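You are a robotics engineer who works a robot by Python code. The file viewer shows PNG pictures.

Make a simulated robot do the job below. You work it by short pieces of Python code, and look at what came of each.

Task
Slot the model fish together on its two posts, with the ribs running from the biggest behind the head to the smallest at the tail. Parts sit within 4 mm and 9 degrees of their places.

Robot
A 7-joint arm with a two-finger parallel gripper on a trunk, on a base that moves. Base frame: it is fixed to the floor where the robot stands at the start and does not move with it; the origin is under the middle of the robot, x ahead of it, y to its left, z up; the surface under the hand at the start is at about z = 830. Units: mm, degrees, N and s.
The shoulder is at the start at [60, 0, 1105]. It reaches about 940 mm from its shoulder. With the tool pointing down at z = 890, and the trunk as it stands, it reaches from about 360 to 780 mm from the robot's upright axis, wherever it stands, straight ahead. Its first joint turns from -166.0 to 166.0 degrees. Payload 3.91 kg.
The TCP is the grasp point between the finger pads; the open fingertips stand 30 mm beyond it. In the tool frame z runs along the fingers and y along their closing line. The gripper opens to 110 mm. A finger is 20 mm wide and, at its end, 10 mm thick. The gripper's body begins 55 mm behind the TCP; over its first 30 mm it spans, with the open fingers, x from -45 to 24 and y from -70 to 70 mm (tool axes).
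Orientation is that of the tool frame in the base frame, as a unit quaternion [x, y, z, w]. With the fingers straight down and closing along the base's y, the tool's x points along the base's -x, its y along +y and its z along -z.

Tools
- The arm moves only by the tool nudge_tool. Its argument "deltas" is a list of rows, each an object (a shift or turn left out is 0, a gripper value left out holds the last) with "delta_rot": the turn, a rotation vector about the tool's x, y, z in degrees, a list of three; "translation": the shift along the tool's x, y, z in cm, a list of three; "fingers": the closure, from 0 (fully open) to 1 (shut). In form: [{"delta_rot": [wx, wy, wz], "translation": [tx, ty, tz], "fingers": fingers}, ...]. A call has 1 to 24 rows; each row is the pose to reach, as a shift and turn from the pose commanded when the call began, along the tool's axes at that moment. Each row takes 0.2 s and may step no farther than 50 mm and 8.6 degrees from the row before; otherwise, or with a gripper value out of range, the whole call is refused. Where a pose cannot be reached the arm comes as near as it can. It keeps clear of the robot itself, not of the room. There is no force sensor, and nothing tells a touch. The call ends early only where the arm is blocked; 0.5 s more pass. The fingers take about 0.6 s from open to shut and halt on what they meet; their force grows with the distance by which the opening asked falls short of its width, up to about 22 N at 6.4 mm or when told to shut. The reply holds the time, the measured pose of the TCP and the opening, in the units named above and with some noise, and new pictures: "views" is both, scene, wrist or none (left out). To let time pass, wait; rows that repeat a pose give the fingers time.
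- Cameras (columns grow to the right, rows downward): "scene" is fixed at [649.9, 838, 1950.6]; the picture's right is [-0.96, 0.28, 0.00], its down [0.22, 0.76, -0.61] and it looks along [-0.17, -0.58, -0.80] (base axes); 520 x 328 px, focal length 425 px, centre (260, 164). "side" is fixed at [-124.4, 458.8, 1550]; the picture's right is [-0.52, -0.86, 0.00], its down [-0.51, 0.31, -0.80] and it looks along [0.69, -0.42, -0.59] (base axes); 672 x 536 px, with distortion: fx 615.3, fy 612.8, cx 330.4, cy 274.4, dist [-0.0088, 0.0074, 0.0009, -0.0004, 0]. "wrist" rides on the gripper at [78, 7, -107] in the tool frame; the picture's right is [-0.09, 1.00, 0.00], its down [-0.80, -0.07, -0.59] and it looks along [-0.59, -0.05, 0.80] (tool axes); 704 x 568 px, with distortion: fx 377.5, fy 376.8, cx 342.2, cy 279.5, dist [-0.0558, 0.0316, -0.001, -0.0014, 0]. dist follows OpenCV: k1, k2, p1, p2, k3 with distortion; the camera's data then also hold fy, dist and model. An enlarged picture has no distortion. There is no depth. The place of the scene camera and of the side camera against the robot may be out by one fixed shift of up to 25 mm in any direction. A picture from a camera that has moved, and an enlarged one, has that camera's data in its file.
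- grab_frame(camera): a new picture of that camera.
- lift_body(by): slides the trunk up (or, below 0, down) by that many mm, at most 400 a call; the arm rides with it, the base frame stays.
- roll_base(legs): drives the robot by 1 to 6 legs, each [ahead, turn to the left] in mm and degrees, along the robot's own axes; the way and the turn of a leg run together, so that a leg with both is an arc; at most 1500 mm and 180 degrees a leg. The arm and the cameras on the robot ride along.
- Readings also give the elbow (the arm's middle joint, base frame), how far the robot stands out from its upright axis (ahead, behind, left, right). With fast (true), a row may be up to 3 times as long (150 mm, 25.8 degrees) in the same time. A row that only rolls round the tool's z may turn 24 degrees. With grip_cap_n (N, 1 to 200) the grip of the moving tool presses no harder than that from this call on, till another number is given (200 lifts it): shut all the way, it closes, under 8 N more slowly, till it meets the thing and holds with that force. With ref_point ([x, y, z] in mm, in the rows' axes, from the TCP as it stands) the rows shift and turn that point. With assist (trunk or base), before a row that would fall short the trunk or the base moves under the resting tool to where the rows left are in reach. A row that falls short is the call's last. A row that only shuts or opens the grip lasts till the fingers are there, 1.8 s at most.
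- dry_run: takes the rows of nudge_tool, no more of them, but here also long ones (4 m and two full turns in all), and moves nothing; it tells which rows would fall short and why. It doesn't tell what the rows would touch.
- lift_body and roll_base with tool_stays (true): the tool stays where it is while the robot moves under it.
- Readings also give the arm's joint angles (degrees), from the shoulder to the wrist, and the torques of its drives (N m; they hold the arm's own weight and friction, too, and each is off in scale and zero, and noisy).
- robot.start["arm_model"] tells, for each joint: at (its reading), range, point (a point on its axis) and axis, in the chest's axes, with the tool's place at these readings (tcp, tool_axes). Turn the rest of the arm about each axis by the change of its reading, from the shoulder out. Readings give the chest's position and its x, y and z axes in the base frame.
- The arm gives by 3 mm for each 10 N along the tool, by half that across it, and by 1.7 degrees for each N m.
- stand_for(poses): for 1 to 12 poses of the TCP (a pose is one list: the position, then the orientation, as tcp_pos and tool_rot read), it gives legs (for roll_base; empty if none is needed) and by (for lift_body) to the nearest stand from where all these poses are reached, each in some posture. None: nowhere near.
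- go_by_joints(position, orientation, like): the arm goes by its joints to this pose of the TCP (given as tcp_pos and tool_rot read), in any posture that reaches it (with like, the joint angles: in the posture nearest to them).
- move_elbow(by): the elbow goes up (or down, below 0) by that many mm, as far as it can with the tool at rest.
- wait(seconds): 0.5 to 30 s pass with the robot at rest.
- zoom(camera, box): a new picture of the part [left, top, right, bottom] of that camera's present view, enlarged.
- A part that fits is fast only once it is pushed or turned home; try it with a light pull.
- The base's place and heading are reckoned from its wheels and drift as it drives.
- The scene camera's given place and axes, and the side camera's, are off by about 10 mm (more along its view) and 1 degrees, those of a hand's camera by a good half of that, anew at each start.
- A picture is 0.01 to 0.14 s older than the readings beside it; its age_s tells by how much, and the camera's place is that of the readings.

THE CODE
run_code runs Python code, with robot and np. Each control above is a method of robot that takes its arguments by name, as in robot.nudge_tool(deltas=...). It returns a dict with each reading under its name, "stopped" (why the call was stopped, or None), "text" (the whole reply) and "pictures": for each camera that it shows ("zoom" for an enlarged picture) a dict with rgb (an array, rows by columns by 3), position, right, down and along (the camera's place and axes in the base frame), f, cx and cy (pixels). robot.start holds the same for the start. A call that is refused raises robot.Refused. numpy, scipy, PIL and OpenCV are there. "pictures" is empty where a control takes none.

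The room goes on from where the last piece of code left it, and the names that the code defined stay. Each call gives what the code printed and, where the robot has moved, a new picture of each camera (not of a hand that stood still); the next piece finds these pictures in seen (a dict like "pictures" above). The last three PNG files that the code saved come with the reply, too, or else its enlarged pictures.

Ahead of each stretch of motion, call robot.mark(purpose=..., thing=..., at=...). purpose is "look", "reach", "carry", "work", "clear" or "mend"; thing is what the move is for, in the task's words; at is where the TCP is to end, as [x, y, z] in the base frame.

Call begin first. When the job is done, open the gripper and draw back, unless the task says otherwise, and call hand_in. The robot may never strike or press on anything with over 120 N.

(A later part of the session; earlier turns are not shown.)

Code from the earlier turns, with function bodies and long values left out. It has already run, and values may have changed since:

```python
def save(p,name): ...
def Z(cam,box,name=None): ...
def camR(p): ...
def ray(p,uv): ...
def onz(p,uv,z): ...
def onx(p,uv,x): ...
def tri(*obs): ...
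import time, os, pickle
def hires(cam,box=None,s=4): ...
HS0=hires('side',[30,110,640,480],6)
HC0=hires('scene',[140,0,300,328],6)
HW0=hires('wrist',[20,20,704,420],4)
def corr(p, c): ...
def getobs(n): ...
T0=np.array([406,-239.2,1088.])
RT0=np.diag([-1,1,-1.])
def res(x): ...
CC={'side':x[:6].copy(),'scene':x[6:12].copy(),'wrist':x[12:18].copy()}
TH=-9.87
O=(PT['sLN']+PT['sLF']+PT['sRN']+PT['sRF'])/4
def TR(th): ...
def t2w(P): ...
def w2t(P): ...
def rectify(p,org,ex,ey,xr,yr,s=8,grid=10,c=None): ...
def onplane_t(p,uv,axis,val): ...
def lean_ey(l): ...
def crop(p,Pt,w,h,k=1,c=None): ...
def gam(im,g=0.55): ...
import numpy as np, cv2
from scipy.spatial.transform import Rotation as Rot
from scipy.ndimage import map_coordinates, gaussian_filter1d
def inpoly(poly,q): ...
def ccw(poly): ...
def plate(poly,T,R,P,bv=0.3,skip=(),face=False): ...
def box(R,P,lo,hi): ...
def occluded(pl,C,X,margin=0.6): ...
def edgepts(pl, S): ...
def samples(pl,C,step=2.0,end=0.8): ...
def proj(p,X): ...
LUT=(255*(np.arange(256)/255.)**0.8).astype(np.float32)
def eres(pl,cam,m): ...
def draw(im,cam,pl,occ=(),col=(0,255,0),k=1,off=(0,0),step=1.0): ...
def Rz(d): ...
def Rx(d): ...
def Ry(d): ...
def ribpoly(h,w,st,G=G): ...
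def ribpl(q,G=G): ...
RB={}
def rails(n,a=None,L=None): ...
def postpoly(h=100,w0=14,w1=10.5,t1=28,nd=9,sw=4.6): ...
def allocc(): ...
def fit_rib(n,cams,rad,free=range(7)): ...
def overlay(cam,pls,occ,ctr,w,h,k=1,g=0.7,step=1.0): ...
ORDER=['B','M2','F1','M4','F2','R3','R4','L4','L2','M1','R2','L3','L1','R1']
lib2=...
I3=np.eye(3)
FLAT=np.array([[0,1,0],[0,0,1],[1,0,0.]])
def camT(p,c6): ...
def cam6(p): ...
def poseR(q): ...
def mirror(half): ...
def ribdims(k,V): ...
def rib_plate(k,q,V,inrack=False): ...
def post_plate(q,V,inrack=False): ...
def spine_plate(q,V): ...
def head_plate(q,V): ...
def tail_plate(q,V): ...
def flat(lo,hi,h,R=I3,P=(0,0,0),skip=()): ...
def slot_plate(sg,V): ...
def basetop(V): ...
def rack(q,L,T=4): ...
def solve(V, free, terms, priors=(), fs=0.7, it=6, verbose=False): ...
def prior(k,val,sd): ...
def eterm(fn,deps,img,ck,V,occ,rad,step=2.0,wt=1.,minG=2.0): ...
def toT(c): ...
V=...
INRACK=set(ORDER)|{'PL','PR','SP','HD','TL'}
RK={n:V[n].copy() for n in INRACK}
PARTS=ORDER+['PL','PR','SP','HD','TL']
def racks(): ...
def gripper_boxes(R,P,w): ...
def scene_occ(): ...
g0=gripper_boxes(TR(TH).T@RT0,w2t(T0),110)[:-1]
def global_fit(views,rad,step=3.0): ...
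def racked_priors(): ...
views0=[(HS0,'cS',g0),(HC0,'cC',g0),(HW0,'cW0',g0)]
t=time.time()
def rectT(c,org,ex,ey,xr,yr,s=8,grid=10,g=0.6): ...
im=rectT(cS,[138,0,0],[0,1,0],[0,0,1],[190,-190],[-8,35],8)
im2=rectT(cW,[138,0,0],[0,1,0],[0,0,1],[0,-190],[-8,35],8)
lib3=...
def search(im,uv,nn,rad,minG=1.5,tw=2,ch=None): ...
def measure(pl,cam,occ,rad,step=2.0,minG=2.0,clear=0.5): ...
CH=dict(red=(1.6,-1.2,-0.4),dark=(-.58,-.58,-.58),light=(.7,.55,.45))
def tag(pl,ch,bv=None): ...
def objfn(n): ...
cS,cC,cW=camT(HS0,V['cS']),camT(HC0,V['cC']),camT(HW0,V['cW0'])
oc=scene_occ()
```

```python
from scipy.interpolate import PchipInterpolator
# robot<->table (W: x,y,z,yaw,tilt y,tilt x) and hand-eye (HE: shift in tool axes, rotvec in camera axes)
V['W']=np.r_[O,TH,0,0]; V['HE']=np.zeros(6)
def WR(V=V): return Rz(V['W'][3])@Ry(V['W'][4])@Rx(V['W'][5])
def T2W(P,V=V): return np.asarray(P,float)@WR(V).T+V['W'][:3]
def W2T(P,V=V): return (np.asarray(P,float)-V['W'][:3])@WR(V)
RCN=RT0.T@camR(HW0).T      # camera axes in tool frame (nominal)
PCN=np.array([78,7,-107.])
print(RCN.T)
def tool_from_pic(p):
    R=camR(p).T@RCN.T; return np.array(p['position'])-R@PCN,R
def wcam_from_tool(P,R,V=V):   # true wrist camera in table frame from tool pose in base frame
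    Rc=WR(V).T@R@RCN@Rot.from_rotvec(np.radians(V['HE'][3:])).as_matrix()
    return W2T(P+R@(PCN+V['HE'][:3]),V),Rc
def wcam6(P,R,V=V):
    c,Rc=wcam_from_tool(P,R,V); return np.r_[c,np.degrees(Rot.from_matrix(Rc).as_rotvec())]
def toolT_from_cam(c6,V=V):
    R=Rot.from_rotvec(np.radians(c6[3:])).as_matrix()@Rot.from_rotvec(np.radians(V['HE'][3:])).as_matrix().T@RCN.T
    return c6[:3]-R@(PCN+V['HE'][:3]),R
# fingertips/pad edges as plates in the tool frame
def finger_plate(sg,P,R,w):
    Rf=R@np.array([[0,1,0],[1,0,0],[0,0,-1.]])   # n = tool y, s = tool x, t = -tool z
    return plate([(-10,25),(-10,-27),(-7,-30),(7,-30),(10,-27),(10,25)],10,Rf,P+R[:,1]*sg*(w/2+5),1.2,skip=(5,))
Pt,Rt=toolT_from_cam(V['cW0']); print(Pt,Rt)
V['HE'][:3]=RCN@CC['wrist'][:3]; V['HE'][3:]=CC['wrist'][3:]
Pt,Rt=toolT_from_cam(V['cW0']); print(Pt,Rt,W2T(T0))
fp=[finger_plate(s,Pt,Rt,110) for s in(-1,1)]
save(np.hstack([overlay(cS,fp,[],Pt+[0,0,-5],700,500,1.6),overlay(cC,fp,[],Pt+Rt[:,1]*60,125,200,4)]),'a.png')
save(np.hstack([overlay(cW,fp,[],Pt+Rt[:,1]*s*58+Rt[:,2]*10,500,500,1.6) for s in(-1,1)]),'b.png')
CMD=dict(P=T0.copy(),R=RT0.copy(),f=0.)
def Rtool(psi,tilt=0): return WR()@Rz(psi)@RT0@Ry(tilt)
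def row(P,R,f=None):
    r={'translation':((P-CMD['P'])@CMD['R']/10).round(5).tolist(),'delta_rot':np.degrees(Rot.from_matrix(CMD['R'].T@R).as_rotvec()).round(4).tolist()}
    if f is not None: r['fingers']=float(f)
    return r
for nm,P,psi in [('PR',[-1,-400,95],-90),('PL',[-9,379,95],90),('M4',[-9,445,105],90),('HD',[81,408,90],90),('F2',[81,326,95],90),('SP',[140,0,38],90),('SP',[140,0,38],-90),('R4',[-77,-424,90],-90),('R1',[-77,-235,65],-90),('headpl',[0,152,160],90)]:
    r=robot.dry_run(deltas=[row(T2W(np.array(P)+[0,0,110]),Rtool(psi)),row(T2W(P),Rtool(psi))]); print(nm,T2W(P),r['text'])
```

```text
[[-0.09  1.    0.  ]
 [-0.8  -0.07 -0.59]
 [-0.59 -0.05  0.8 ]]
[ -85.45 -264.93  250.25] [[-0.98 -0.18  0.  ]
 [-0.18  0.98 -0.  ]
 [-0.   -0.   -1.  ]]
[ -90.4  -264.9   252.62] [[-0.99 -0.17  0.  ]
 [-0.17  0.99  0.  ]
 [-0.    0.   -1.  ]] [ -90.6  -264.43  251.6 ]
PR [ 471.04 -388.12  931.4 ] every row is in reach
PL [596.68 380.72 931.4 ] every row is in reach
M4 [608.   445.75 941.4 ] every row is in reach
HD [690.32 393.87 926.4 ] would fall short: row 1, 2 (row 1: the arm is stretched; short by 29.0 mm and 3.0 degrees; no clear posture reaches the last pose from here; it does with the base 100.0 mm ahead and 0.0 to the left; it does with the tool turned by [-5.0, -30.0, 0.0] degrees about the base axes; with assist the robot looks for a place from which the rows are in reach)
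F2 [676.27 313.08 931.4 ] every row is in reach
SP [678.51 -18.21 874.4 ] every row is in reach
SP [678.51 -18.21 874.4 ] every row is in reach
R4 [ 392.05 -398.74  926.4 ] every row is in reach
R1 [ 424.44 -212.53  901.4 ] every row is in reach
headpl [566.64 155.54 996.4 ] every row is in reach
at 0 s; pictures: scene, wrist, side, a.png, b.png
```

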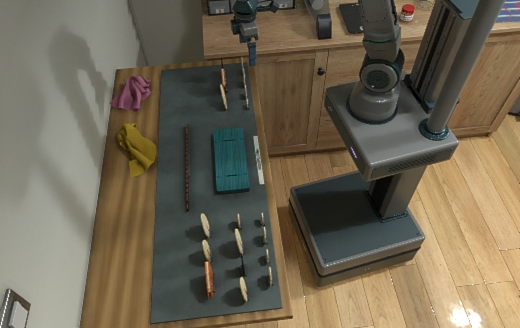

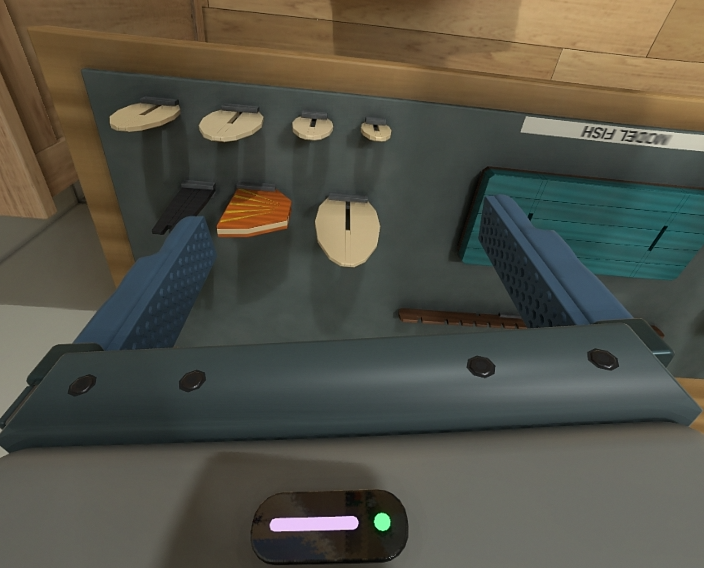

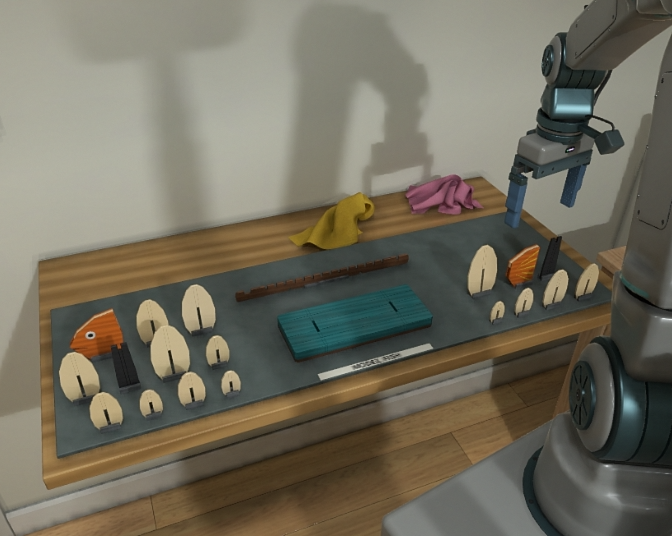

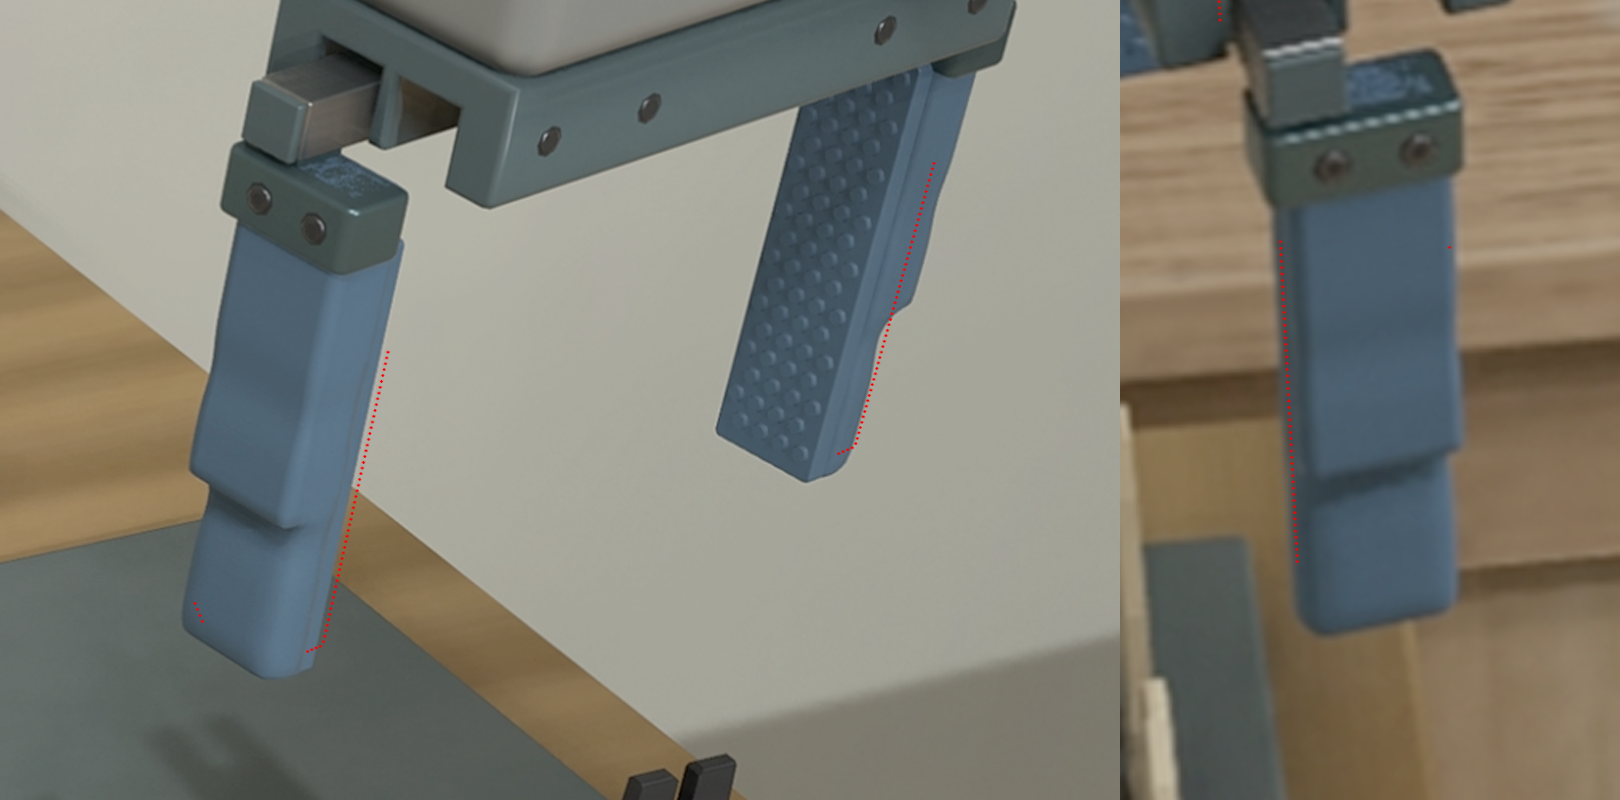

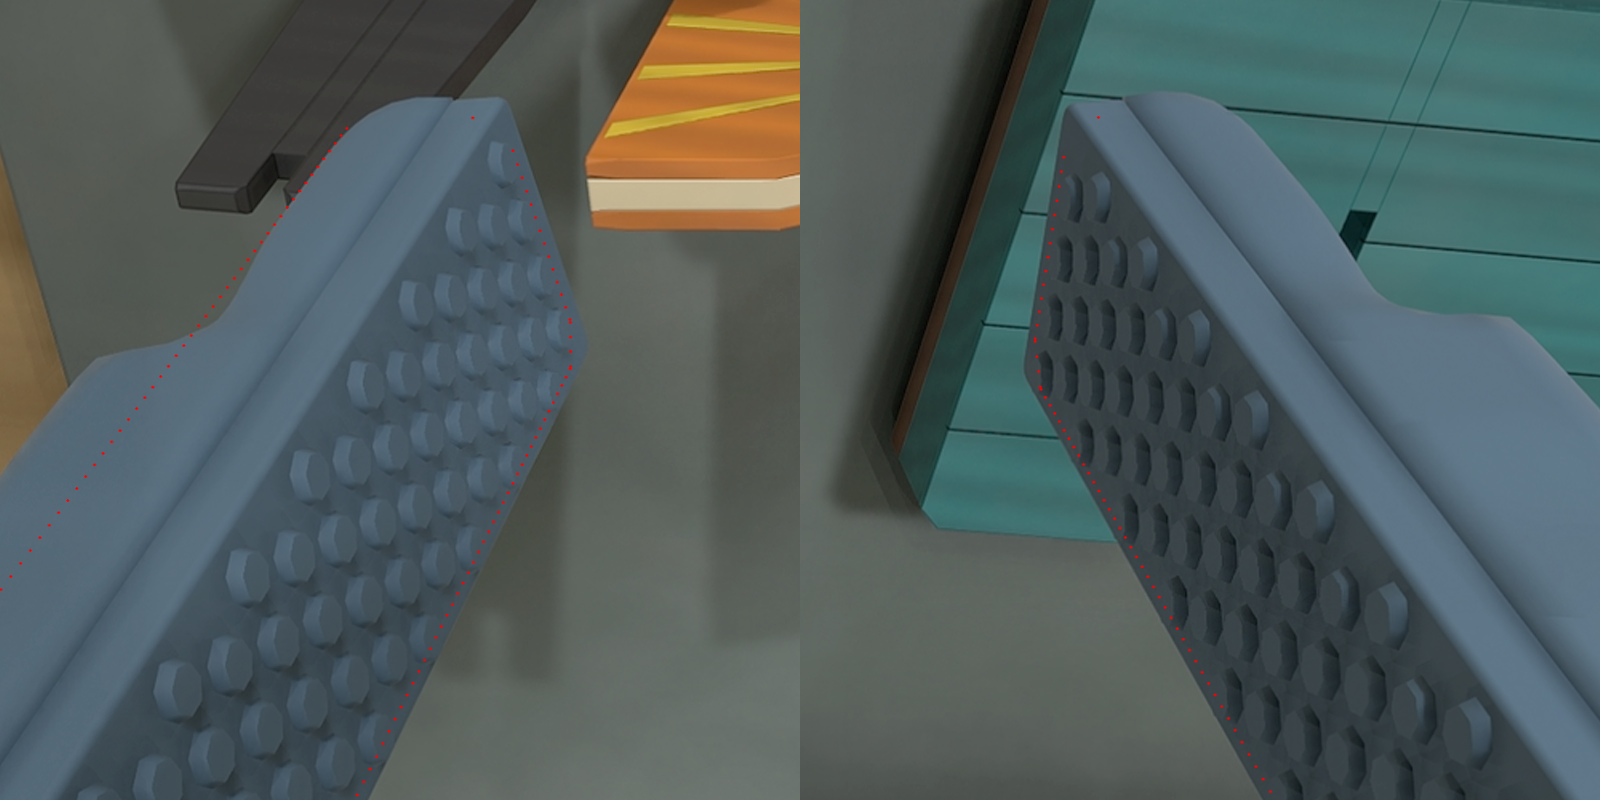

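```python
RF=np.array([[0,1,0],[1,0,0],[0,0,-1.]])
def pad_face(sg,P,R,w,V=V):
    hw=V['pad'][0]
    return plate([(-hw,25),(-hw,-30),(hw,-30),(hw,25)],0.02,R@RF,P+R[:,1]*sg*(w/2+V['pad'][1]),0,skip=(3,),face=True)
def fing(sg,P,R,w,V=V):
    hw=V['pad'][0]
    return plate([(-hw,-10),(-hw,-30),(hw,-30),(hw,-10)],9,R@RF,P+R[:,1]*sg*(w/2+4.7),0.3,skip=(1,3))
V['pad']=np.array([10.,0.3])
for rad in (10,6,4):
    terms=[]
    for sg in(-1,1):
        terms+=eterm(lambda V,sg=sg:pad_face(sg,*toolT_from_cam(V['cW0'],V),109.8,V),{'HE','pad','cW0'},HW0,'cW0',V,[],rad*1.5,1.5,minG=1)
    terms+=eterm(lambda V:pad_face(-1,*toolT_from_cam(V['cW0'],V),109.8,V),{'HE','pad','cW0'},HS0,'cS',V,[],rad,1.5,minG=1)
    terms+=eterm(lambda V:fing(1,*toolT_from_cam(V['cW0'],V),109.8,V),{'HE','pad','cW0'},HC0,'cC',V,[],rad,1.5,minG=1,wt=0.5)
    def link0(V):
        c,Rc=wcam_from_tool(*tool_from_pic(HW0),V); Rm=Rot.from_rotvec(np.radians(V['cW0'][3:])).as_matrix()
        return np.r_[(c-V['cW0'][:3])/0.5,np.degrees(Rot.from_matrix(Rc.T@Rm).as_rotvec())/0.15]
    e,sd=solve(V,{'HE':None,'pad':None,'W':[0,1,2,3]},terms,[prior('HE',np.zeros(6),[5,5,5,.6,.6,.6]),prior('pad',[10,.3],[.3,.3]),(link0,{'HE','W'})],fs=1.5)
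    print(e,V['HE'],V['pad'],V['W'],[round(sd[('HE',i)],2) for i in range(6)])
Pt,Rt=toolT_from_cam(V['cW0']); print(Pt,Rt.round(4))
fp=[pad_face(s,Pt,Rt,109.8) for s in(-1,1)]
save(np.hstack([overlay(cS,fp,[],Pt+[0,0,-5],700,500,1.6),overlay(cC,fp,[],Pt+Rt[:,1]*60,125,200,4)]),'a.png')
save(np.hstack([overlay(cW,fp,[],Pt+Rt[:,1]*s*58+Rt[:,2]*10,500,500,1.6) for s in(-1,1)]),'b.png')
```

```text
0.2418187222070734 [-2.95 -1.21  0.65 -0.34  0.17 -0.51] [9.68 0.85] [538.93   6.47 837.46  -9.83   0.     0.  ] [np.float64(0.1), np.float64(0.13), np.float64(0.12), np.float64(0.04), np.float64(0.05), np.float64(0.03)]
0.2401357440064914 [-2.96 -1.21  0.65 -0.34  0.17 -0.51] [9.68 0.85] [538.93   6.48 837.46  -9.83   0.     0.  ] [np.float64(0.1), np.float64(0.13), np.float64(0.12), np.float64(0.04), np.float64(0.05), np.float64(0.03)]
0.23369434307454864 [-2.96 -1.22  0.65 -0.34  0.17 -0.51] [9.68 0.85] [538.91   6.49 837.46  -9.83   0.     0.  ] [np.float64(0.1), np.float64(0.13), np.float64(0.12), np.float64(0.04), np.float64(0.05), np.float64(0.02)]
[ -89.16 -264.68  250.45] [[-0.99 -0.17 -0.  ]
 [-0.17  0.99  0.  ]
 [ 0.    0.   -1.  ]]
at 0 s; pictures: a.png, b.png
```

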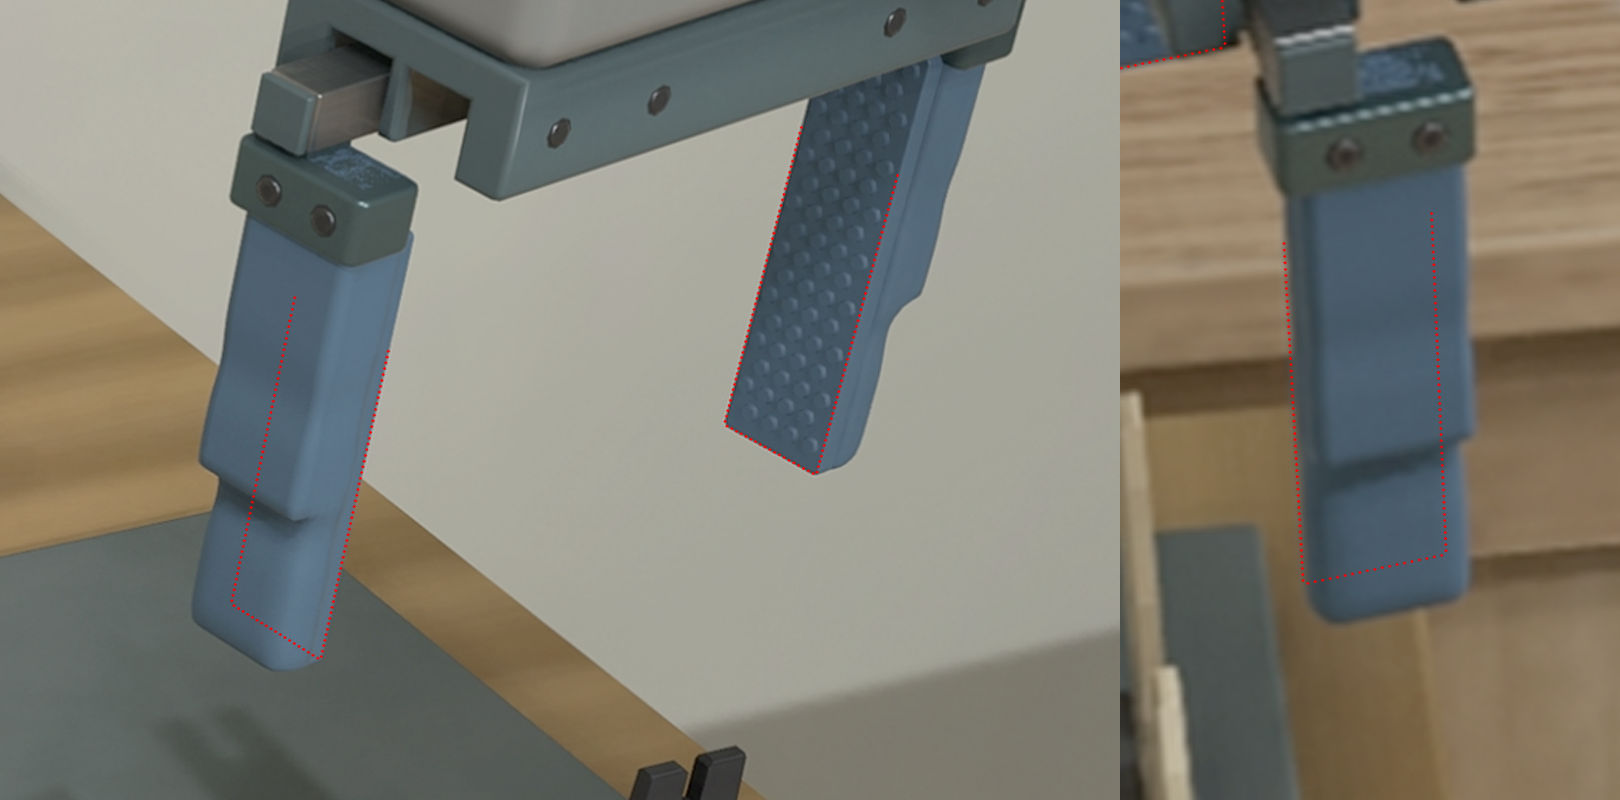

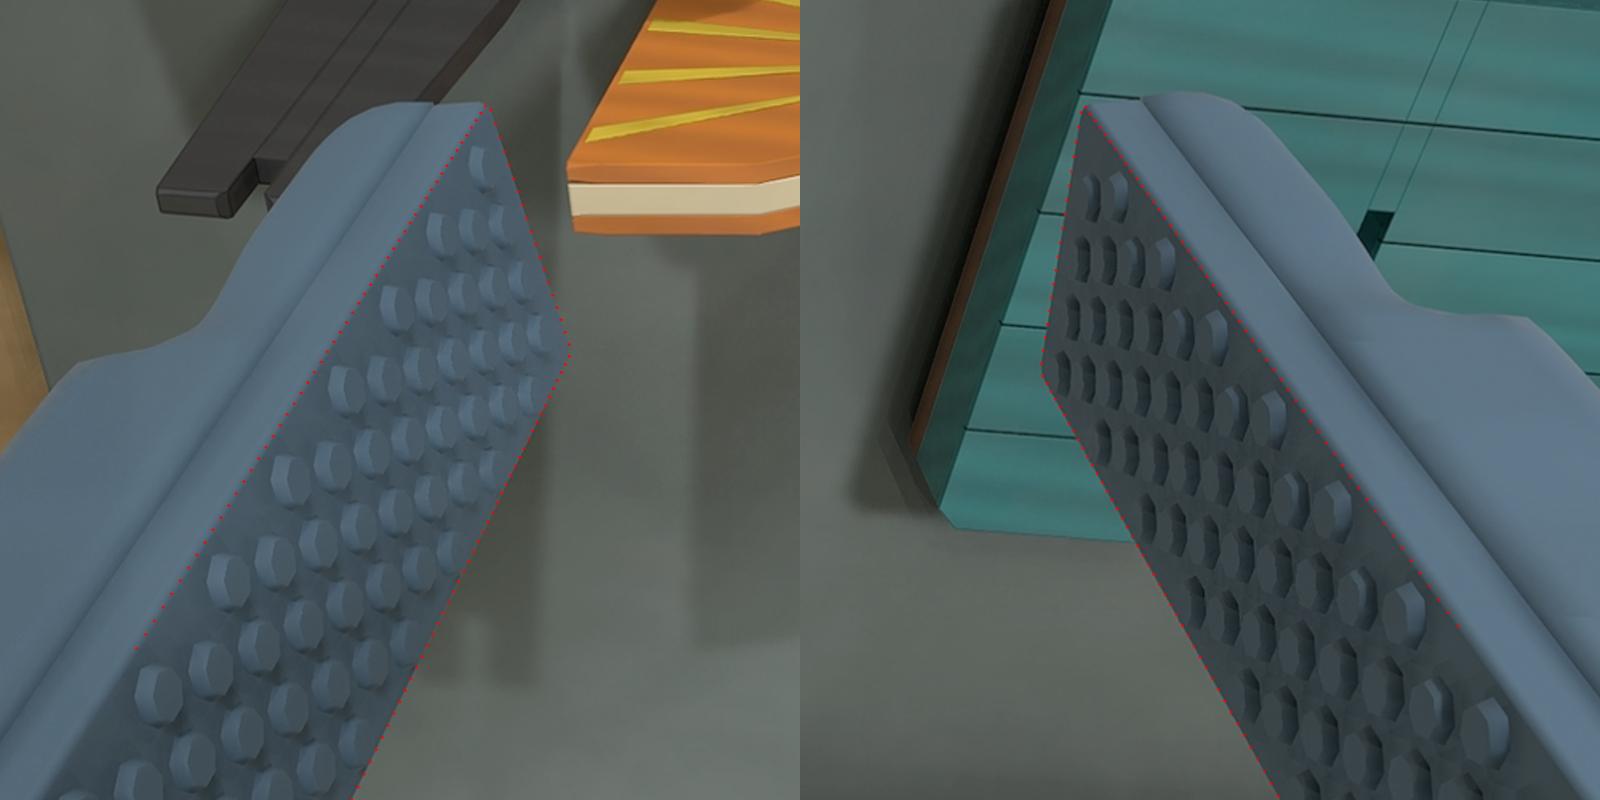

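```python
from scipy.spatial.transform import Slerp
LOG=[]
def blend(pts,r):
    pts=[np.asarray(p,float) for p in pts]; out=[pts[0]]
    rs=r if np.iterable(r) else [r]*len(pts)
    for i in range(1,len(pts)-1):
        a,b,c=pts[i-1:i+2]; la,lc=np.linalg.norm(a-b),np.linalg.norm(c-b)
        ri=rs[i-1]; ri=ri if np.iterable(ri) else (ri,ri)
        p0=b+(a-b)/la*min(ri[0],la*(0.95 if i==1 else 0.5)); p1=b+(c-b)/lc*min(ri[1],lc*(0.95 if i==len(pts)-2 else 0.5))
        for t in np.linspace(0,1,25): out.append((1-t)**2*p0+2*t*(1-t)*b+t*t*p1)
    out.append(pts[-1]); out=np.array(out)
    s=np.r_[0,np.cumsum(np.linalg.norm(np.diff(out,axis=0),axis=1)+1e-9)]
    ss=np.linspace(0,s[-1],600); return np.c_[[np.interp(ss,s,out[:,i]) for i in range(3)]].T,ss
def plan(pts,R1=None,f1=None,r=30,v=42,w=8.0,acc=16,rot=(0,0),fin=(0,0),P0=None,R0=None,f0=None):
    # pts in the base frame; rot/fin: path length (mm) kept free of turning / finger motion at the start and end
    P0=CMD['P'] if P0 is None else P0; R0=CMD['R'] if R0 is None else R0; f0=CMD['f'] if f0 is None else f0
    R1=R0 if R1 is None else R1; f1=f0 if f1 is None else f1
    X,s=blend([P0]+list(pts),r); L=s[-1]
    def ramp(a,b):
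        u=np.clip((s-a)/max(L-a-b,1e-6),0,1); return 0.5*u+0.5*u*u*(3-2*u)
    ur=ramp(*rot); uf=ramp(*fin); rv=Rot.from_matrix(R0.T@R1).as_rotvec(); ang=np.degrees(np.linalg.norm(rv))
    ds=s[1]-s[0]; sm=(s[1:]+s[:-1])/2
    vl=np.minimum(v,w*ds/np.maximum(np.diff(ur)*ang,1e-12))
    vl=np.minimum(vl,np.minimum(np.sqrt(2*acc*sm),np.sqrt(2*acc*(L-sm))))
    for i in range(1,len(vl)): vl[i]=min(vl[i],np.sqrt(vl[i-1]**2+2*acc*ds))
    for i in range(len(vl)-2,-1,-1): vl[i]=min(vl[i],np.sqrt(vl[i+1]**2+2*acc*ds))
    t=np.r_[0,np.cumsum(ds/vl)]; n=max(1,int(np.ceil(t[-1]-0.05))); out=[]
    for tk in np.arange(1,n+1)*t[-1]/n:
        out.append((np.array([np.interp(tk,t,X[:,i]) for i in range(3)]),R0@Rot.from_rotvec(rv*np.interp(tk,t,ur)).as_matrix(),f0+(f1-f0)*np.interp(tk,t,uf)))
    return out
def go(poses,**kw):
    for i in range(0,len(poses),24):
        ch=poses[i:i+24]
        r=robot.nudge_tool(deltas=[row(*p) for p in ch],**kw)
        CMD['P'],CMD['R'],CMD['f']=ch[-1][0].copy(),ch[-1][1].copy(),ch[-1][2]
        LOG.append(dict(cmd=dict(CMD),r={k:v for k,v in r.items() if k!='pictures'}))
        if r['stopped'] or 'short' in r['text']:
            print('!!',r['text']); raise RuntimeError('stopped')
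    Rm=Rot.from_quat(r['tool_rot']).as_matrix()
    print('t',r['clock'],'n',len(poses),'cmdT',W2T(CMD['P']),'read-cmd',(np.array(r['tcp_pos'])-CMD['P'])@WR(),'rot',np.degrees(Rot.from_matrix(Rm@CMD['R'].T).as_rotvec())@WR(),'w',r['grip_width'],'chest',r['chest position'])
    return r
def fw(w): return 1-w/110.
def mark(purpose,thing,atT): robot.mark(purpose=purpose,thing=thing,at=[round(float(x),1) for x in T2W(atT)])
mark('reach','right post',[-0.8,-400.5,97])
ps=plan([T2W([-0.8,-400.5,185]),T2W([-0.8,-400.5,140])],Rtool(-90),fw(24),r=40)
print(len(ps))
r=go(ps,views='wrist'); print(r['text'])
p=r['pictures']['wrist']; Pp,Rp=tool_from_pic(p); print(Pp-CMD['P'],np.degrees(Rot.from_matrix(Rp@CMD['R'].T).as_rotvec()))
```

```text
14
t 3.5 n 14 cmdT [  -0.8 -400.5  140. ] read-cmd [ 1.63 -0.94 -0.76] rot [ 0.1  -0.24 -0.31] w 28.9 chest [0.2, -0.4, 1104.0]
clock: 3.5
tcp_pos: [471.2, -389.2, 976.7]
tool_rot: [0.767, 0.642, 0.002, 0.001]
grip_width: 28.9
joint angles: [31.0, 40.8, -18.3, 89.8, 15.4, 51.7, 45.4]
joint torques: [-0.88, -20.33, -2.37, -6.98, -0.03, 0.09, -0.18]
elbow: [286.8, -151.7, 1370.2]
joints allow a turn about the tool's z of: [160.0, -270.0]
trunk travel left (down, up): [-550.0, 60.0]
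robot x, y, heading: [1.0, -0.4, -0.1]
stands out: [531.0, 250.0, 258.0, 448.0]
chest position: [0.2, -0.4, 1104.0]
chest axes: [[1.0, 0.0, -0.0001], [0.0, 1.0, 0.0], [0.0001, 0.0, 1.0]]
[ 3.   -2.   -0.64] [ 0.07 -0.28 -0.12]
at 4 s; pictures: scene, wrist, side
```

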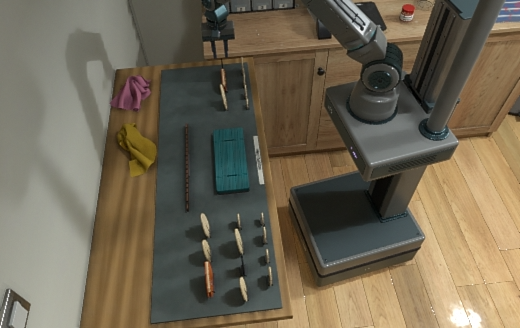

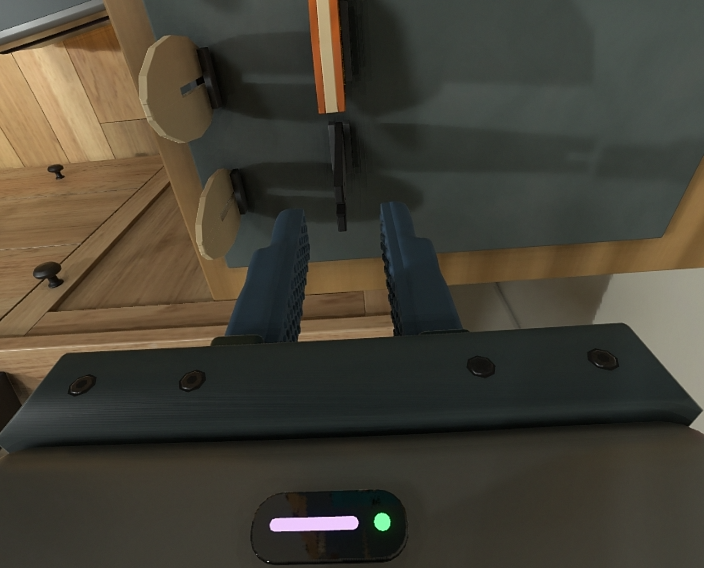

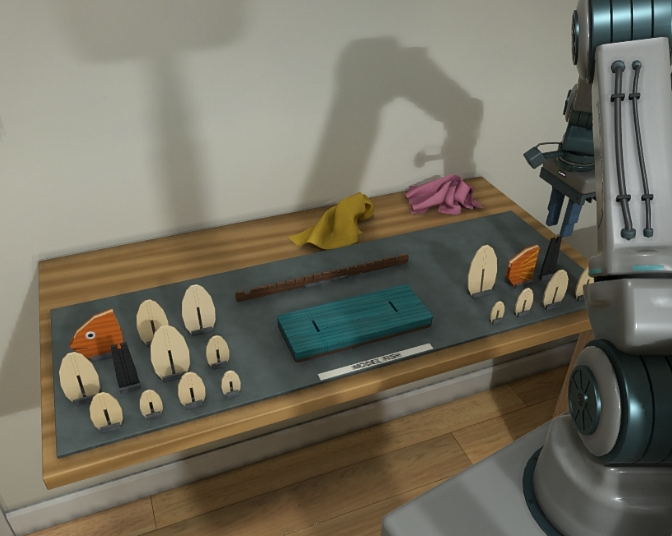

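```python
def locate(img,key,rads=(25,12,6,4),objs=None,gb=None,init=True,verbose=True):
    Pp,Rp=tool_from_pic(img)
    if init: V[key]=wcam6(Pp,Rp)
    c0=V[key].copy()
    for rad in rads:
        Pt,Rt=toolT_from_cam(V[key]); occ=scene_occ()+gripper_boxes(Rt,Pt,110*(1-CMD['f']))[:-1]
        terms=[]
        for n in (objs or PARTS+['slotL','slotR','basetop','label']):
            fn,d=objfn(n); terms+=eterm(fn,d,img,key,V,occ,rad,1.5)
        e,sd=solve(V,{key:None},terms,[prior(key,c0,[3,3,3,.5,.5,.5])],fs=max(0.6,rad/5),it=3)
    Pt,Rt=toolT_from_cam(V[key])
    if verbose: print(key,'res',round(e,2),'toolT',Pt,'-cmd',Pt-W2T(CMD['P']),'rot',np.degrees(Rot.from_matrix(Rt@CMD['R'].T@WR()).as_rotvec()),'| pic-cmd',(Pp-CMD['P'])@WR(),np.degrees(Rot.from_matrix(Rp@CMD['R'].T).as_rotvec())@WR(),'sd',np.array([sd[(key,i)] for i in range(6)]))
    return Pt,Rt
print(seen['wrist']['position'],p['position'],seen['wrist']['age_s'])
HW1=hires('wrist',[120,0,704,350],3)
print(HW1['position'],HW1['n'])
Pt,Rt=locate(HW1,'cW1')
c=camT(HW1,V['cW1']); oc=scene_occ()
fp=[pad_face(s,Pt,Rt,24) for s in(-1,1)]
save(overlay(c,oc[:19]+fp,oc,[-20,-400,50],1100,950,1.3),'a.png')
```

```text
[ 492.6 -314.5 1084. ] [ 492.6 -314.5 1084. ] 0.019
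[ 492.6 -314.5 1084. ] 6
cW1 res 0.7 toolT [   0.46 -400.82  139.89] -cmd [ 1.26 -0.32 -0.11] rot [ 0.12 -0.37 -0.45] | pic-cmd [ 3.3  -1.46 -0.64] [ 0.11 -0.26 -0.12] sd [0.13 0.2  0.1  0.05 0.04 0.05]
at 4 s; pictures: a.png
```

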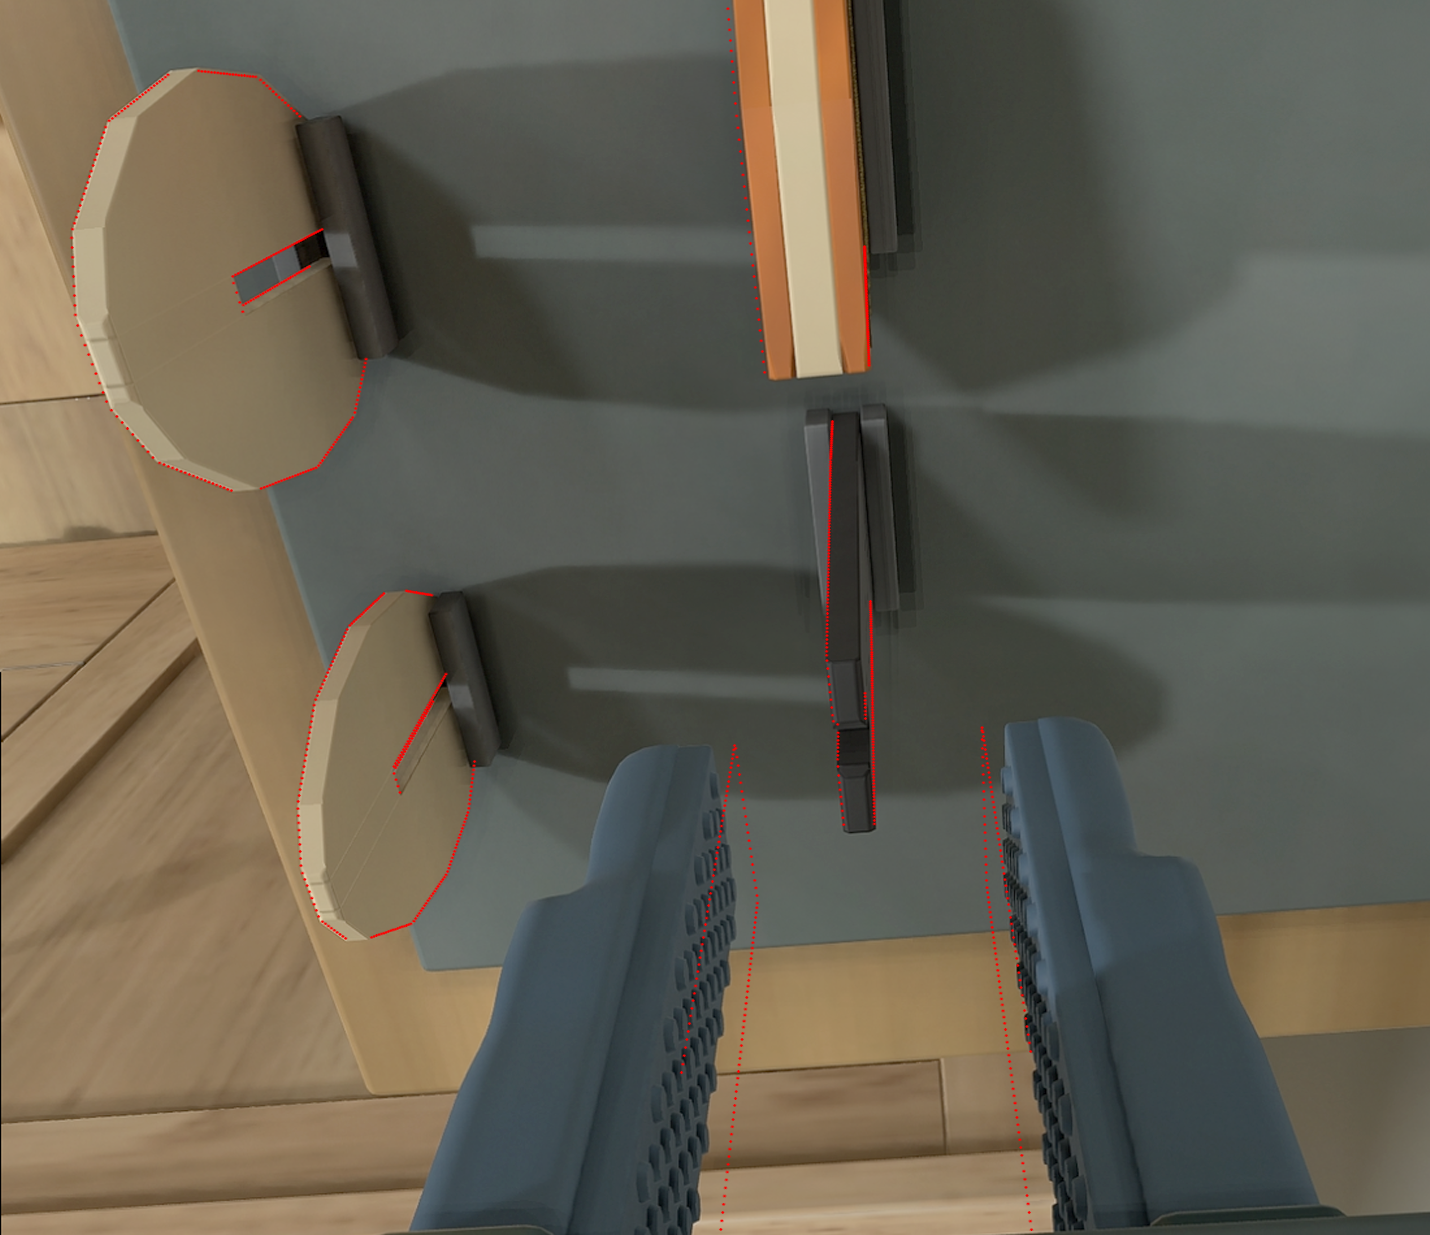

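```python
lib4=r'''
def edgepts(pl,S):
    poly=pl['poly']; i=S[:,0].astype(int); a=poly[i]; b=poly[(i+1)%len(poly)]
    e=b-a; e=e/np.linalg.norm(e,axis=1,keepdims=True); m=ccw(poly)*np.c_[e[:,1],-e[:,0]]
    bv=pl['bv']*(abs(m[:,1:2])>0.97) if pl.get('endbv') else np.full((len(S),1),pl['bv'])
    if pl.get('endbv')==2: bv=bv*((a[:,1:2]<0.1)|(a[:,1:2]>poly[:,1].max()-0.1))
    q=a+(b-a)*S[:,1:2]-m*bv*(1-S[:,3:4]); n=S[:,2]*(pl['T']/2-bv[:,0]*S[:,3])
    z=np.zeros(len(S))
    return np.c_[n,q]@pl['R'].T+pl['P'], np.c_[z,e]@pl['R'].T, np.c_[z,m]@pl['R'].T
def measure(pl,cam,occ,rad,step=2.0,minG=2.0,clear=0.5):
    C=cam['position']; S,k=samples(pl,C,step); X,E,M=edgepts(pl,S)
    uv=proj(cam,X); h,w=cam['rgb'].shape[:2]
    ok=(uv[:,0]>8)&(uv[:,0]<w-8)&(uv[:,1]>8)&(uv[:,1]<h-8)&((X-C)@cam['along']>20)
    if not ok.any(): return None
    S,X,E,uv,k=S[ok],X[ok],E[ok],uv[ok],k[ok]; ok=np.ones(len(S),bool)
    if not pl['face']: ok&=~occluded(pl,C,X+k*0.65)
    for o in occ:
        if o is pl or not ok.any(): continue
        for sg in (-1,1): ok&=~occluded(o,C,X+sg*k*clear,margin=1.5)
    if not ok.any(): return None
    S,X,E,uv,k=S[ok],X[ok],E[ok],uv[ok],k[ok]
    t=proj(cam,X+E*0.1)-uv; tl=np.linalg.norm(t,axis=1); t/=tl[:,None]; nn=np.c_[-t[:,1],t[:,0]]
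    nn*=np.sign(((proj(cam,X+k*0.1)-uv)*nn).sum(1))[:,None]
    off,g,ok=search(cam['rgb'],uv,nn,rad,minG,ch=pl.get('ch'))
    if not ok.any(): return None
    w=np.minimum(1,g/8)**0.5*np.minimum(1,tl*10*step/5)**0.5
    return dict(S=S[ok],uv=(uv+nn*off[:,None])[ok],nn=nn[ok],w=w[ok],g=g[ok])
def draw(im,cam,pl,occ=(),col=(0,255,0),k=1,off=(0,0),step=1.0):
    S,kk=samples(pl,cam['position'],step,0.1); X=edgepts(pl,S)[0]; ok=(X-cam['position'])@cam['along']>20
    if not pl['face']: ok&=~occluded(pl,cam['position'],X+kk*0.65)
    for o in occ:
        if o is not pl and not(np.allclose(o['P'],pl['P']) and o['poly'].shape==pl['poly'].shape): ok&=~occluded(o,cam['position'],X,1.5)
    for u in (proj(cam,X[ok])-off)*k:
        if abs(u).max()<1e4: cv2.circle(im,(int(u[0]*16),int(u[1]*16)),12,col,-1,cv2.LINE_AA,4)
def eb(pl,m=2): pl['endbv']=m; return pl
def shape(n,q,V,r=False):
    if n in ORDER: return eb(tag(rib_plate(ORDER.index(n),q,V,r),'light',0.7))
    if n in('PL','PR'): return eb(tag(post_plate(q,V,r),None,0.7))
    if n=='SP': return eb(tag(spine_plate(q,V),'red',0.7))
    if n=='HD': return tag(head_plate(q,V),'red',0.2)
    if n=='TL': return tag(tail_plate(q,V),'red',0.2)
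def deps(n):
    if n in ORDER: return {'thick','ribsz','ribx','ribz'}
    return {'thick',dict(PL='post',PR='post',SP='spine',HD='headp',TL='tailp')[n]}
STATE={n:n for n in PARTS}
def objfn(n,st=None):
    st=st or STATE
    if n in PARTS: k=st[n]; return (lambda V:shape(n,V[k],V,k==n)),deps(n)|{k}
    if n=='slotL': return (lambda V:tag(slot_plate(1,V),'dark')),{'base','basepose'}
    if n=='slotR': return (lambda V:tag(slot_plate(-1,V),'dark')),{'base','basepose'}
    if n=='basetop': return basetop,{'base','basepose'}
    if n=='label': return (lambda V:tag(flat((V['label'][0],V['label'][2]),(V['label'][1],V['label'][3]),0.2),'light')),{'label'}
def scene_occ(st=None): return [objfn(n,st)[0](V) for n in PARTS]+racks()+[basetop(V)]
def view_terms(img,ck,st,gb,rad,step=2.5,objs=None):
    occ=scene_occ(st)+gb; terms=[]
    for n in objs or PARTS+['slotL','slotR','basetop','label']:
        if n=='slotL' and st['PL']!='PL' and V[st['PL']][2]<20: continue
        if n=='slotR' and st['PR']!='PR' and V[st['PR']][2]<20: continue
        fn,d=objfn(n,st); terms+=eterm(fn,d,img,ck,V,occ,rad,step if n not in('slotL','slotR') else 1.2)
    return terms
'''
open('fit4.py','w').write(lib4); exec(lib4)
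VIEWS=[(HS0,'cS',dict(STATE),g0),(HC0,'cC',dict(STATE),g0),(HW0,'cW0',dict(STATE),g0),(HW1,'cW1',dict(STATE),gripper_boxes(Rt,Pt,29)[:-1])]
V['thick'][0]=4.0
def gba(rads=(5,3),extra_free={},extra_pri=[]):
    for rad in rads:
        terms=sum([view_terms(*v,rad) for v in VIEWS],[])
        free={k:None for k in PARTS+[v[1] for v in VIEWS]+['label','base','thick','ribsz','ribx','ribz','post','spine','headp','tailp']}; free.update(extra_free)
        pri=racked_priors()+[prior(k,V[k],1) for k in ['headp','tailp','spine','post','base']]+[(lambda V:np.array([V['headp'][1],V['headp'][3],V['headp'][8],V['tailp'][1],V['tailp'][3],V['tailp'][8],V['spine'][10]-18,V['spine'][11]-72])/0.01,{'headp','tailp','spine'})]+extra_pri
        e,sd=solve(V,free,terms,pri,fs=max(0.5,rad/5),it=3); print(rad,e)
gba()
for k in V: print(k,V[k].round(3) if k in('ribx','ribz') else V[k])
Pt,Rt=toolT_from_cam(V['cW1']); print(Pt,Pt-W2T(CMD['P']),np.degrees(Rot.from_matrix(Rt@CMD['R'].T@WR()).as_rotvec()))
c=camT(HW1,V['cW1']); oc=scene_occ()
fp=[pad_face(s,Pt,Rt,28.9) for s in(-1,1)]
save(overlay(c,oc[:19]+fp,oc,[-20,-400,50],1100,950,1.3),'a.png')
```

```text
5 0.17949645060059946
3 0.1461158030646302
thick [ 3.6   4.68 10.85]
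ribsz [104.36  -4.49  30.14  -1.31  57.49  -2.24]
ribx [ 0.18 -0.54  0.5   0.86  0.92  0.61]
ribz [0.92 0.71 0.45 0.2 ]
post [93.66 15.03 11.07 29.25 10.11]
spine [ 22.33   8.07   4.75   4.21 174.42 174.1  152.05  13.15 149.96   5.61  18.    72.  ]
base [ 24.45  30.35   4.42  50.26 125.59]
basepose [0. 0. 0.]
label [ -97.53  -83.43 -100.37   99.8 ]
mat [-100.  238. -487.  491.]
headp [-29.92  -0.    20.    -0.    46.18  38.29  30.08  61.51   0.    82.61 -29.05  88.62 -34.06  40.41]
tailp [-24.18   0.    11.62  -0.    30.99  26.53  31.03  60.6    0.    80.8  -24.2   84.61]
PL [ -8.88 379.48  -0.     0.02  -0.02   0.  ]
PR [  -1.23 -400.2     0.     -0.2    -0.      0.  ]
SP [140.49  -0.13   0.01   0.02   0.02  -0.01]
HD [ 81.05 408.85  -0.    -0.14  -0.01  -0.  ]
TL [  -1.16 -337.36    0.     -0.13    0.05   -0.  ]
B [  -1.64 -252.28    0.21    0.03    6.13    0.01]
M2 [ -9.36 311.6    0.2   -0.02   5.95  -0.  ]
F1 [ 80.52 249.49   0.21   0.03   6.04  -0.01]
M4 [ -9.43 444.73   0.21  -0.01   5.98   0.01]
F2 [ 80.48 325.98   0.21   0.02   6.02  -0.  ]
R3 [ -76.62 -354.4    -0.      0.07   -0.01    0.  ]
R4 [ -76.6  -424.35    0.      0.11   -0.03    0.  ]
L4 [-76.95 414.94   0.     0.02  -0.01  -0.  ]
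L2 [-76.92 294.6   -0.     0.03  -0.01  -0.01]
M1 [ -8.85 240.27   0.     0.03  -0.01  -0.  ]
R2 [ -76.69 -289.67    0.      0.05   -0.      0.  ]
L3 [-76.95 354.14  -0.     0.01  -0.    -0.  ]
L1 [-76.95 236.36   0.    -0.04   0.    -0.  ]
R1 [ -76.71 -235.38    0.      0.     -0.      0.  ]
cS [-731.27  336.79  706.01  -78.53  114.85  -58.27]
cC [ -28.99  849.5  1098.89  -10.11 -169.73   57.08]
cW0 [-164.07 -271.85  356.92  101.67  111.51   36.93]
W [538.91   6.49 837.46  -9.83   0.     0.  ]
HE [-2.96 -1.22  0.65 -0.34  0.17 -0.51]
pad [9.68 0.85]
cW1 [   5.58 -325.47  245.61  143.09   -6.07   -1.79]
[   0.16 -400.5   139.24] [ 0.96 -0.   -0.76] [-0.   -0.35 -0.22]
at 4 s; pictures: a.png
```

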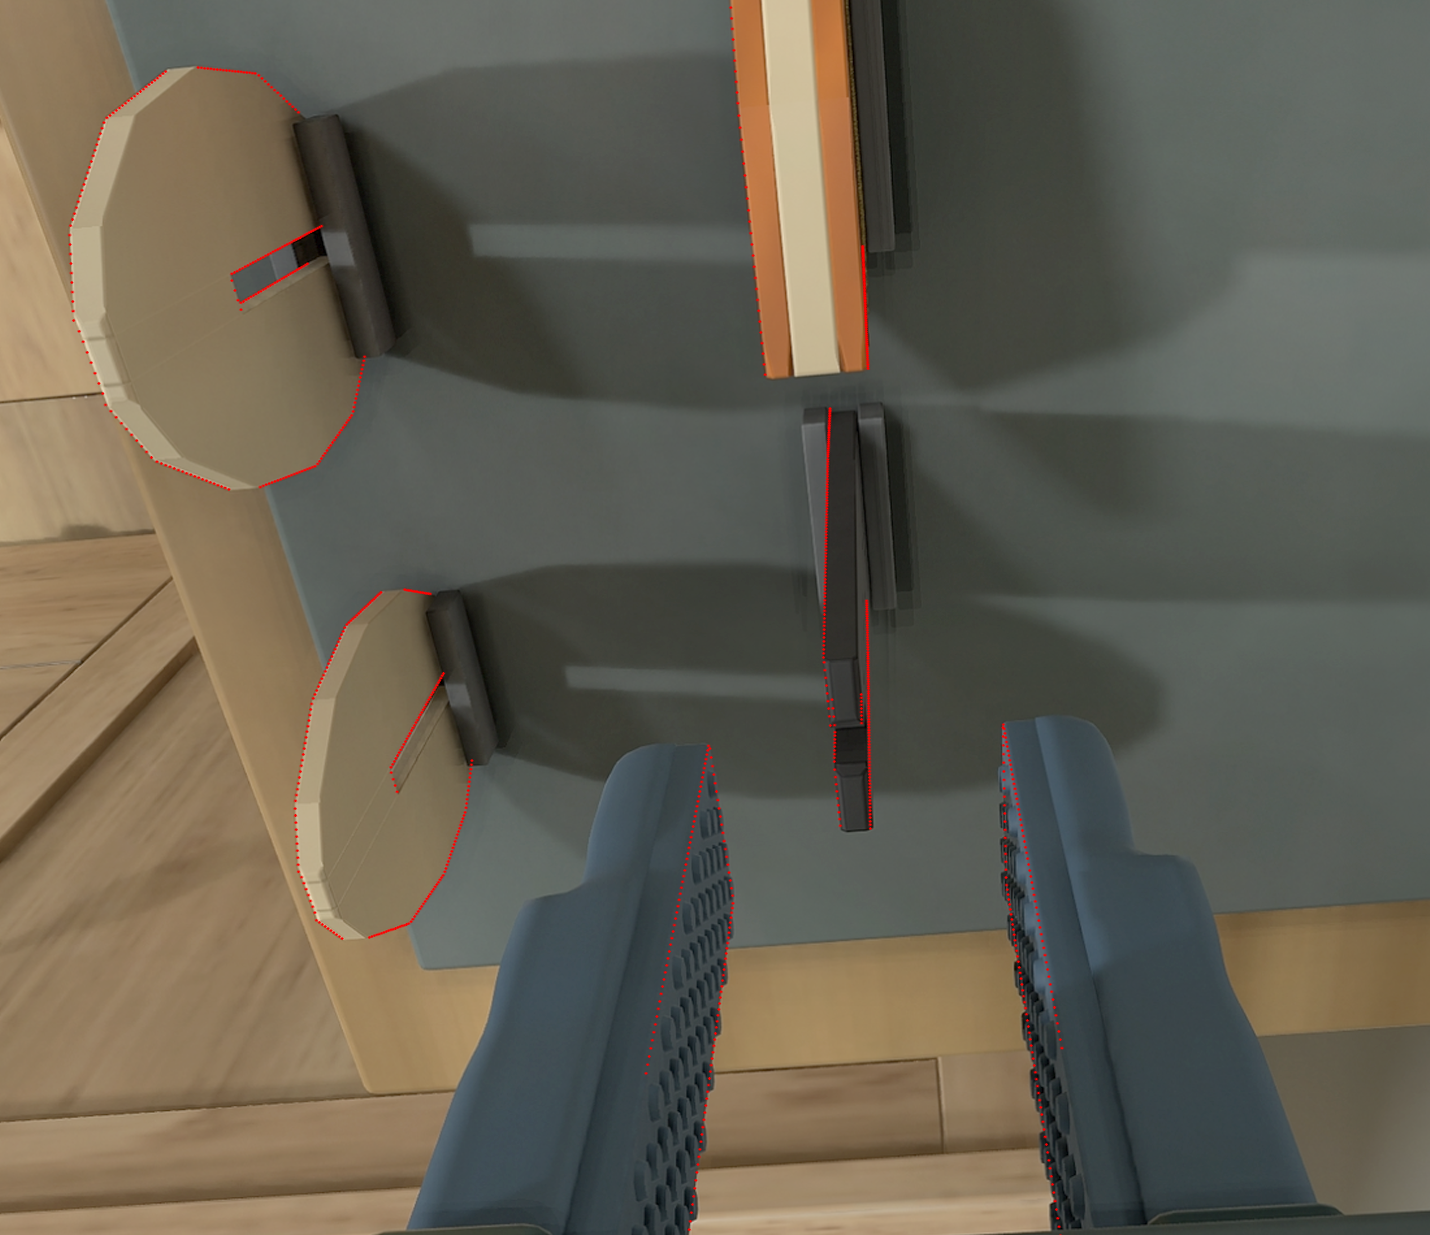

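```python
def cmdT(): return W2T(CMD['P']),WR().T@CMD['R']
def toW(Pt,Rt): return T2W(Pt),WR()@Rt
def RT(psi,tilt=0): return Rz(psi)@RT0@Ry(tilt)
def aim(Pdes,Rdes,Pact,Ract):
    # command (table frame) that brings the actual tool to Pdes,Rdes, given the present error
    Pc,Rc=cmdT(); return np.asarray(Pdes,float)+(Pc-Pact),(Rc@Ract.T)@Rdes
def rv(R): return np.degrees(Rot.from_matrix(R).as_rotvec())
OBS=[]
def note_obs(Pt,Rt,label):
    Pc,Rc=cmdT(); OBS.append(dict(label=label,Pc=Pc,Rc=Rc,P=Pt.copy(),R=Rt.copy(),r=LOG[-1]['r']))
    print(label,'tool',Pt,'err',Pt-Pc,'rot err',rv(Rt@Rc.T))
note_obs(Pt,Rt,'hover PR')
Pc,Rc=aim([V['PR'][0],V['PR'][1],97],RT(-90),Pt,Rt)
Pw,Rw=toW(Pc,Rc)
r=go(plan([Pw],Rw,v=20,acc=10))
r=go([(CMD['P'],CMD['R'],1.0)])
HW2=hires('wrist',[60,0,530,380],3)
Pt,Rt=locate(HW2,'cW2',objs=['R3','R4','TL'])
c=camT(HW2,V['cW2']); oc=scene_occ()
fp=[pad_face(s,Pt,Rt,r['grip_width']) for s in(-1,1)]
save(overlay(c,oc[:19]+fp,oc,[-30,-400,50],1100,950,1.3),'a.png')
Z('side',[500,170,600,290],'b.png');
```

```text
hover PR tool [   0.16 -400.5   139.24] err [ 0.96 -0.   -0.76] rot err [-0.   -0.35 -0.22]
t 4.7 n 4 cmdT [  -2.19 -400.2    97.76] read-cmd [ 1.01 -1.38 -2.62] rot [ 0.22 -0.08 -0.04] w 23.7 chest [0.2, -0.5, 1104.0]
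t 5.3 n 1 cmdT [  -2.19 -400.2    97.76] read-cmd [ 1.75 -0.95 -1.82] rot [-0.02 -0.19  0.12] w 3.8 chest [0.3, -0.5, 1104.0]
cW2 res 0.3 toolT [  -1.9  -400.41   96.57] -cmd [ 0.28 -0.21 -1.2 ] rot [-0.02 -0.26  0.06] | pic-cmd [ 1.58 -1.64 -1.67] [ 0.04 -0.28  0.04] sd [0.09 0.13 0.09 0.04 0.04 0.04]
at 5 s; pictures: scene, wrist, side, a.png, b.png
```

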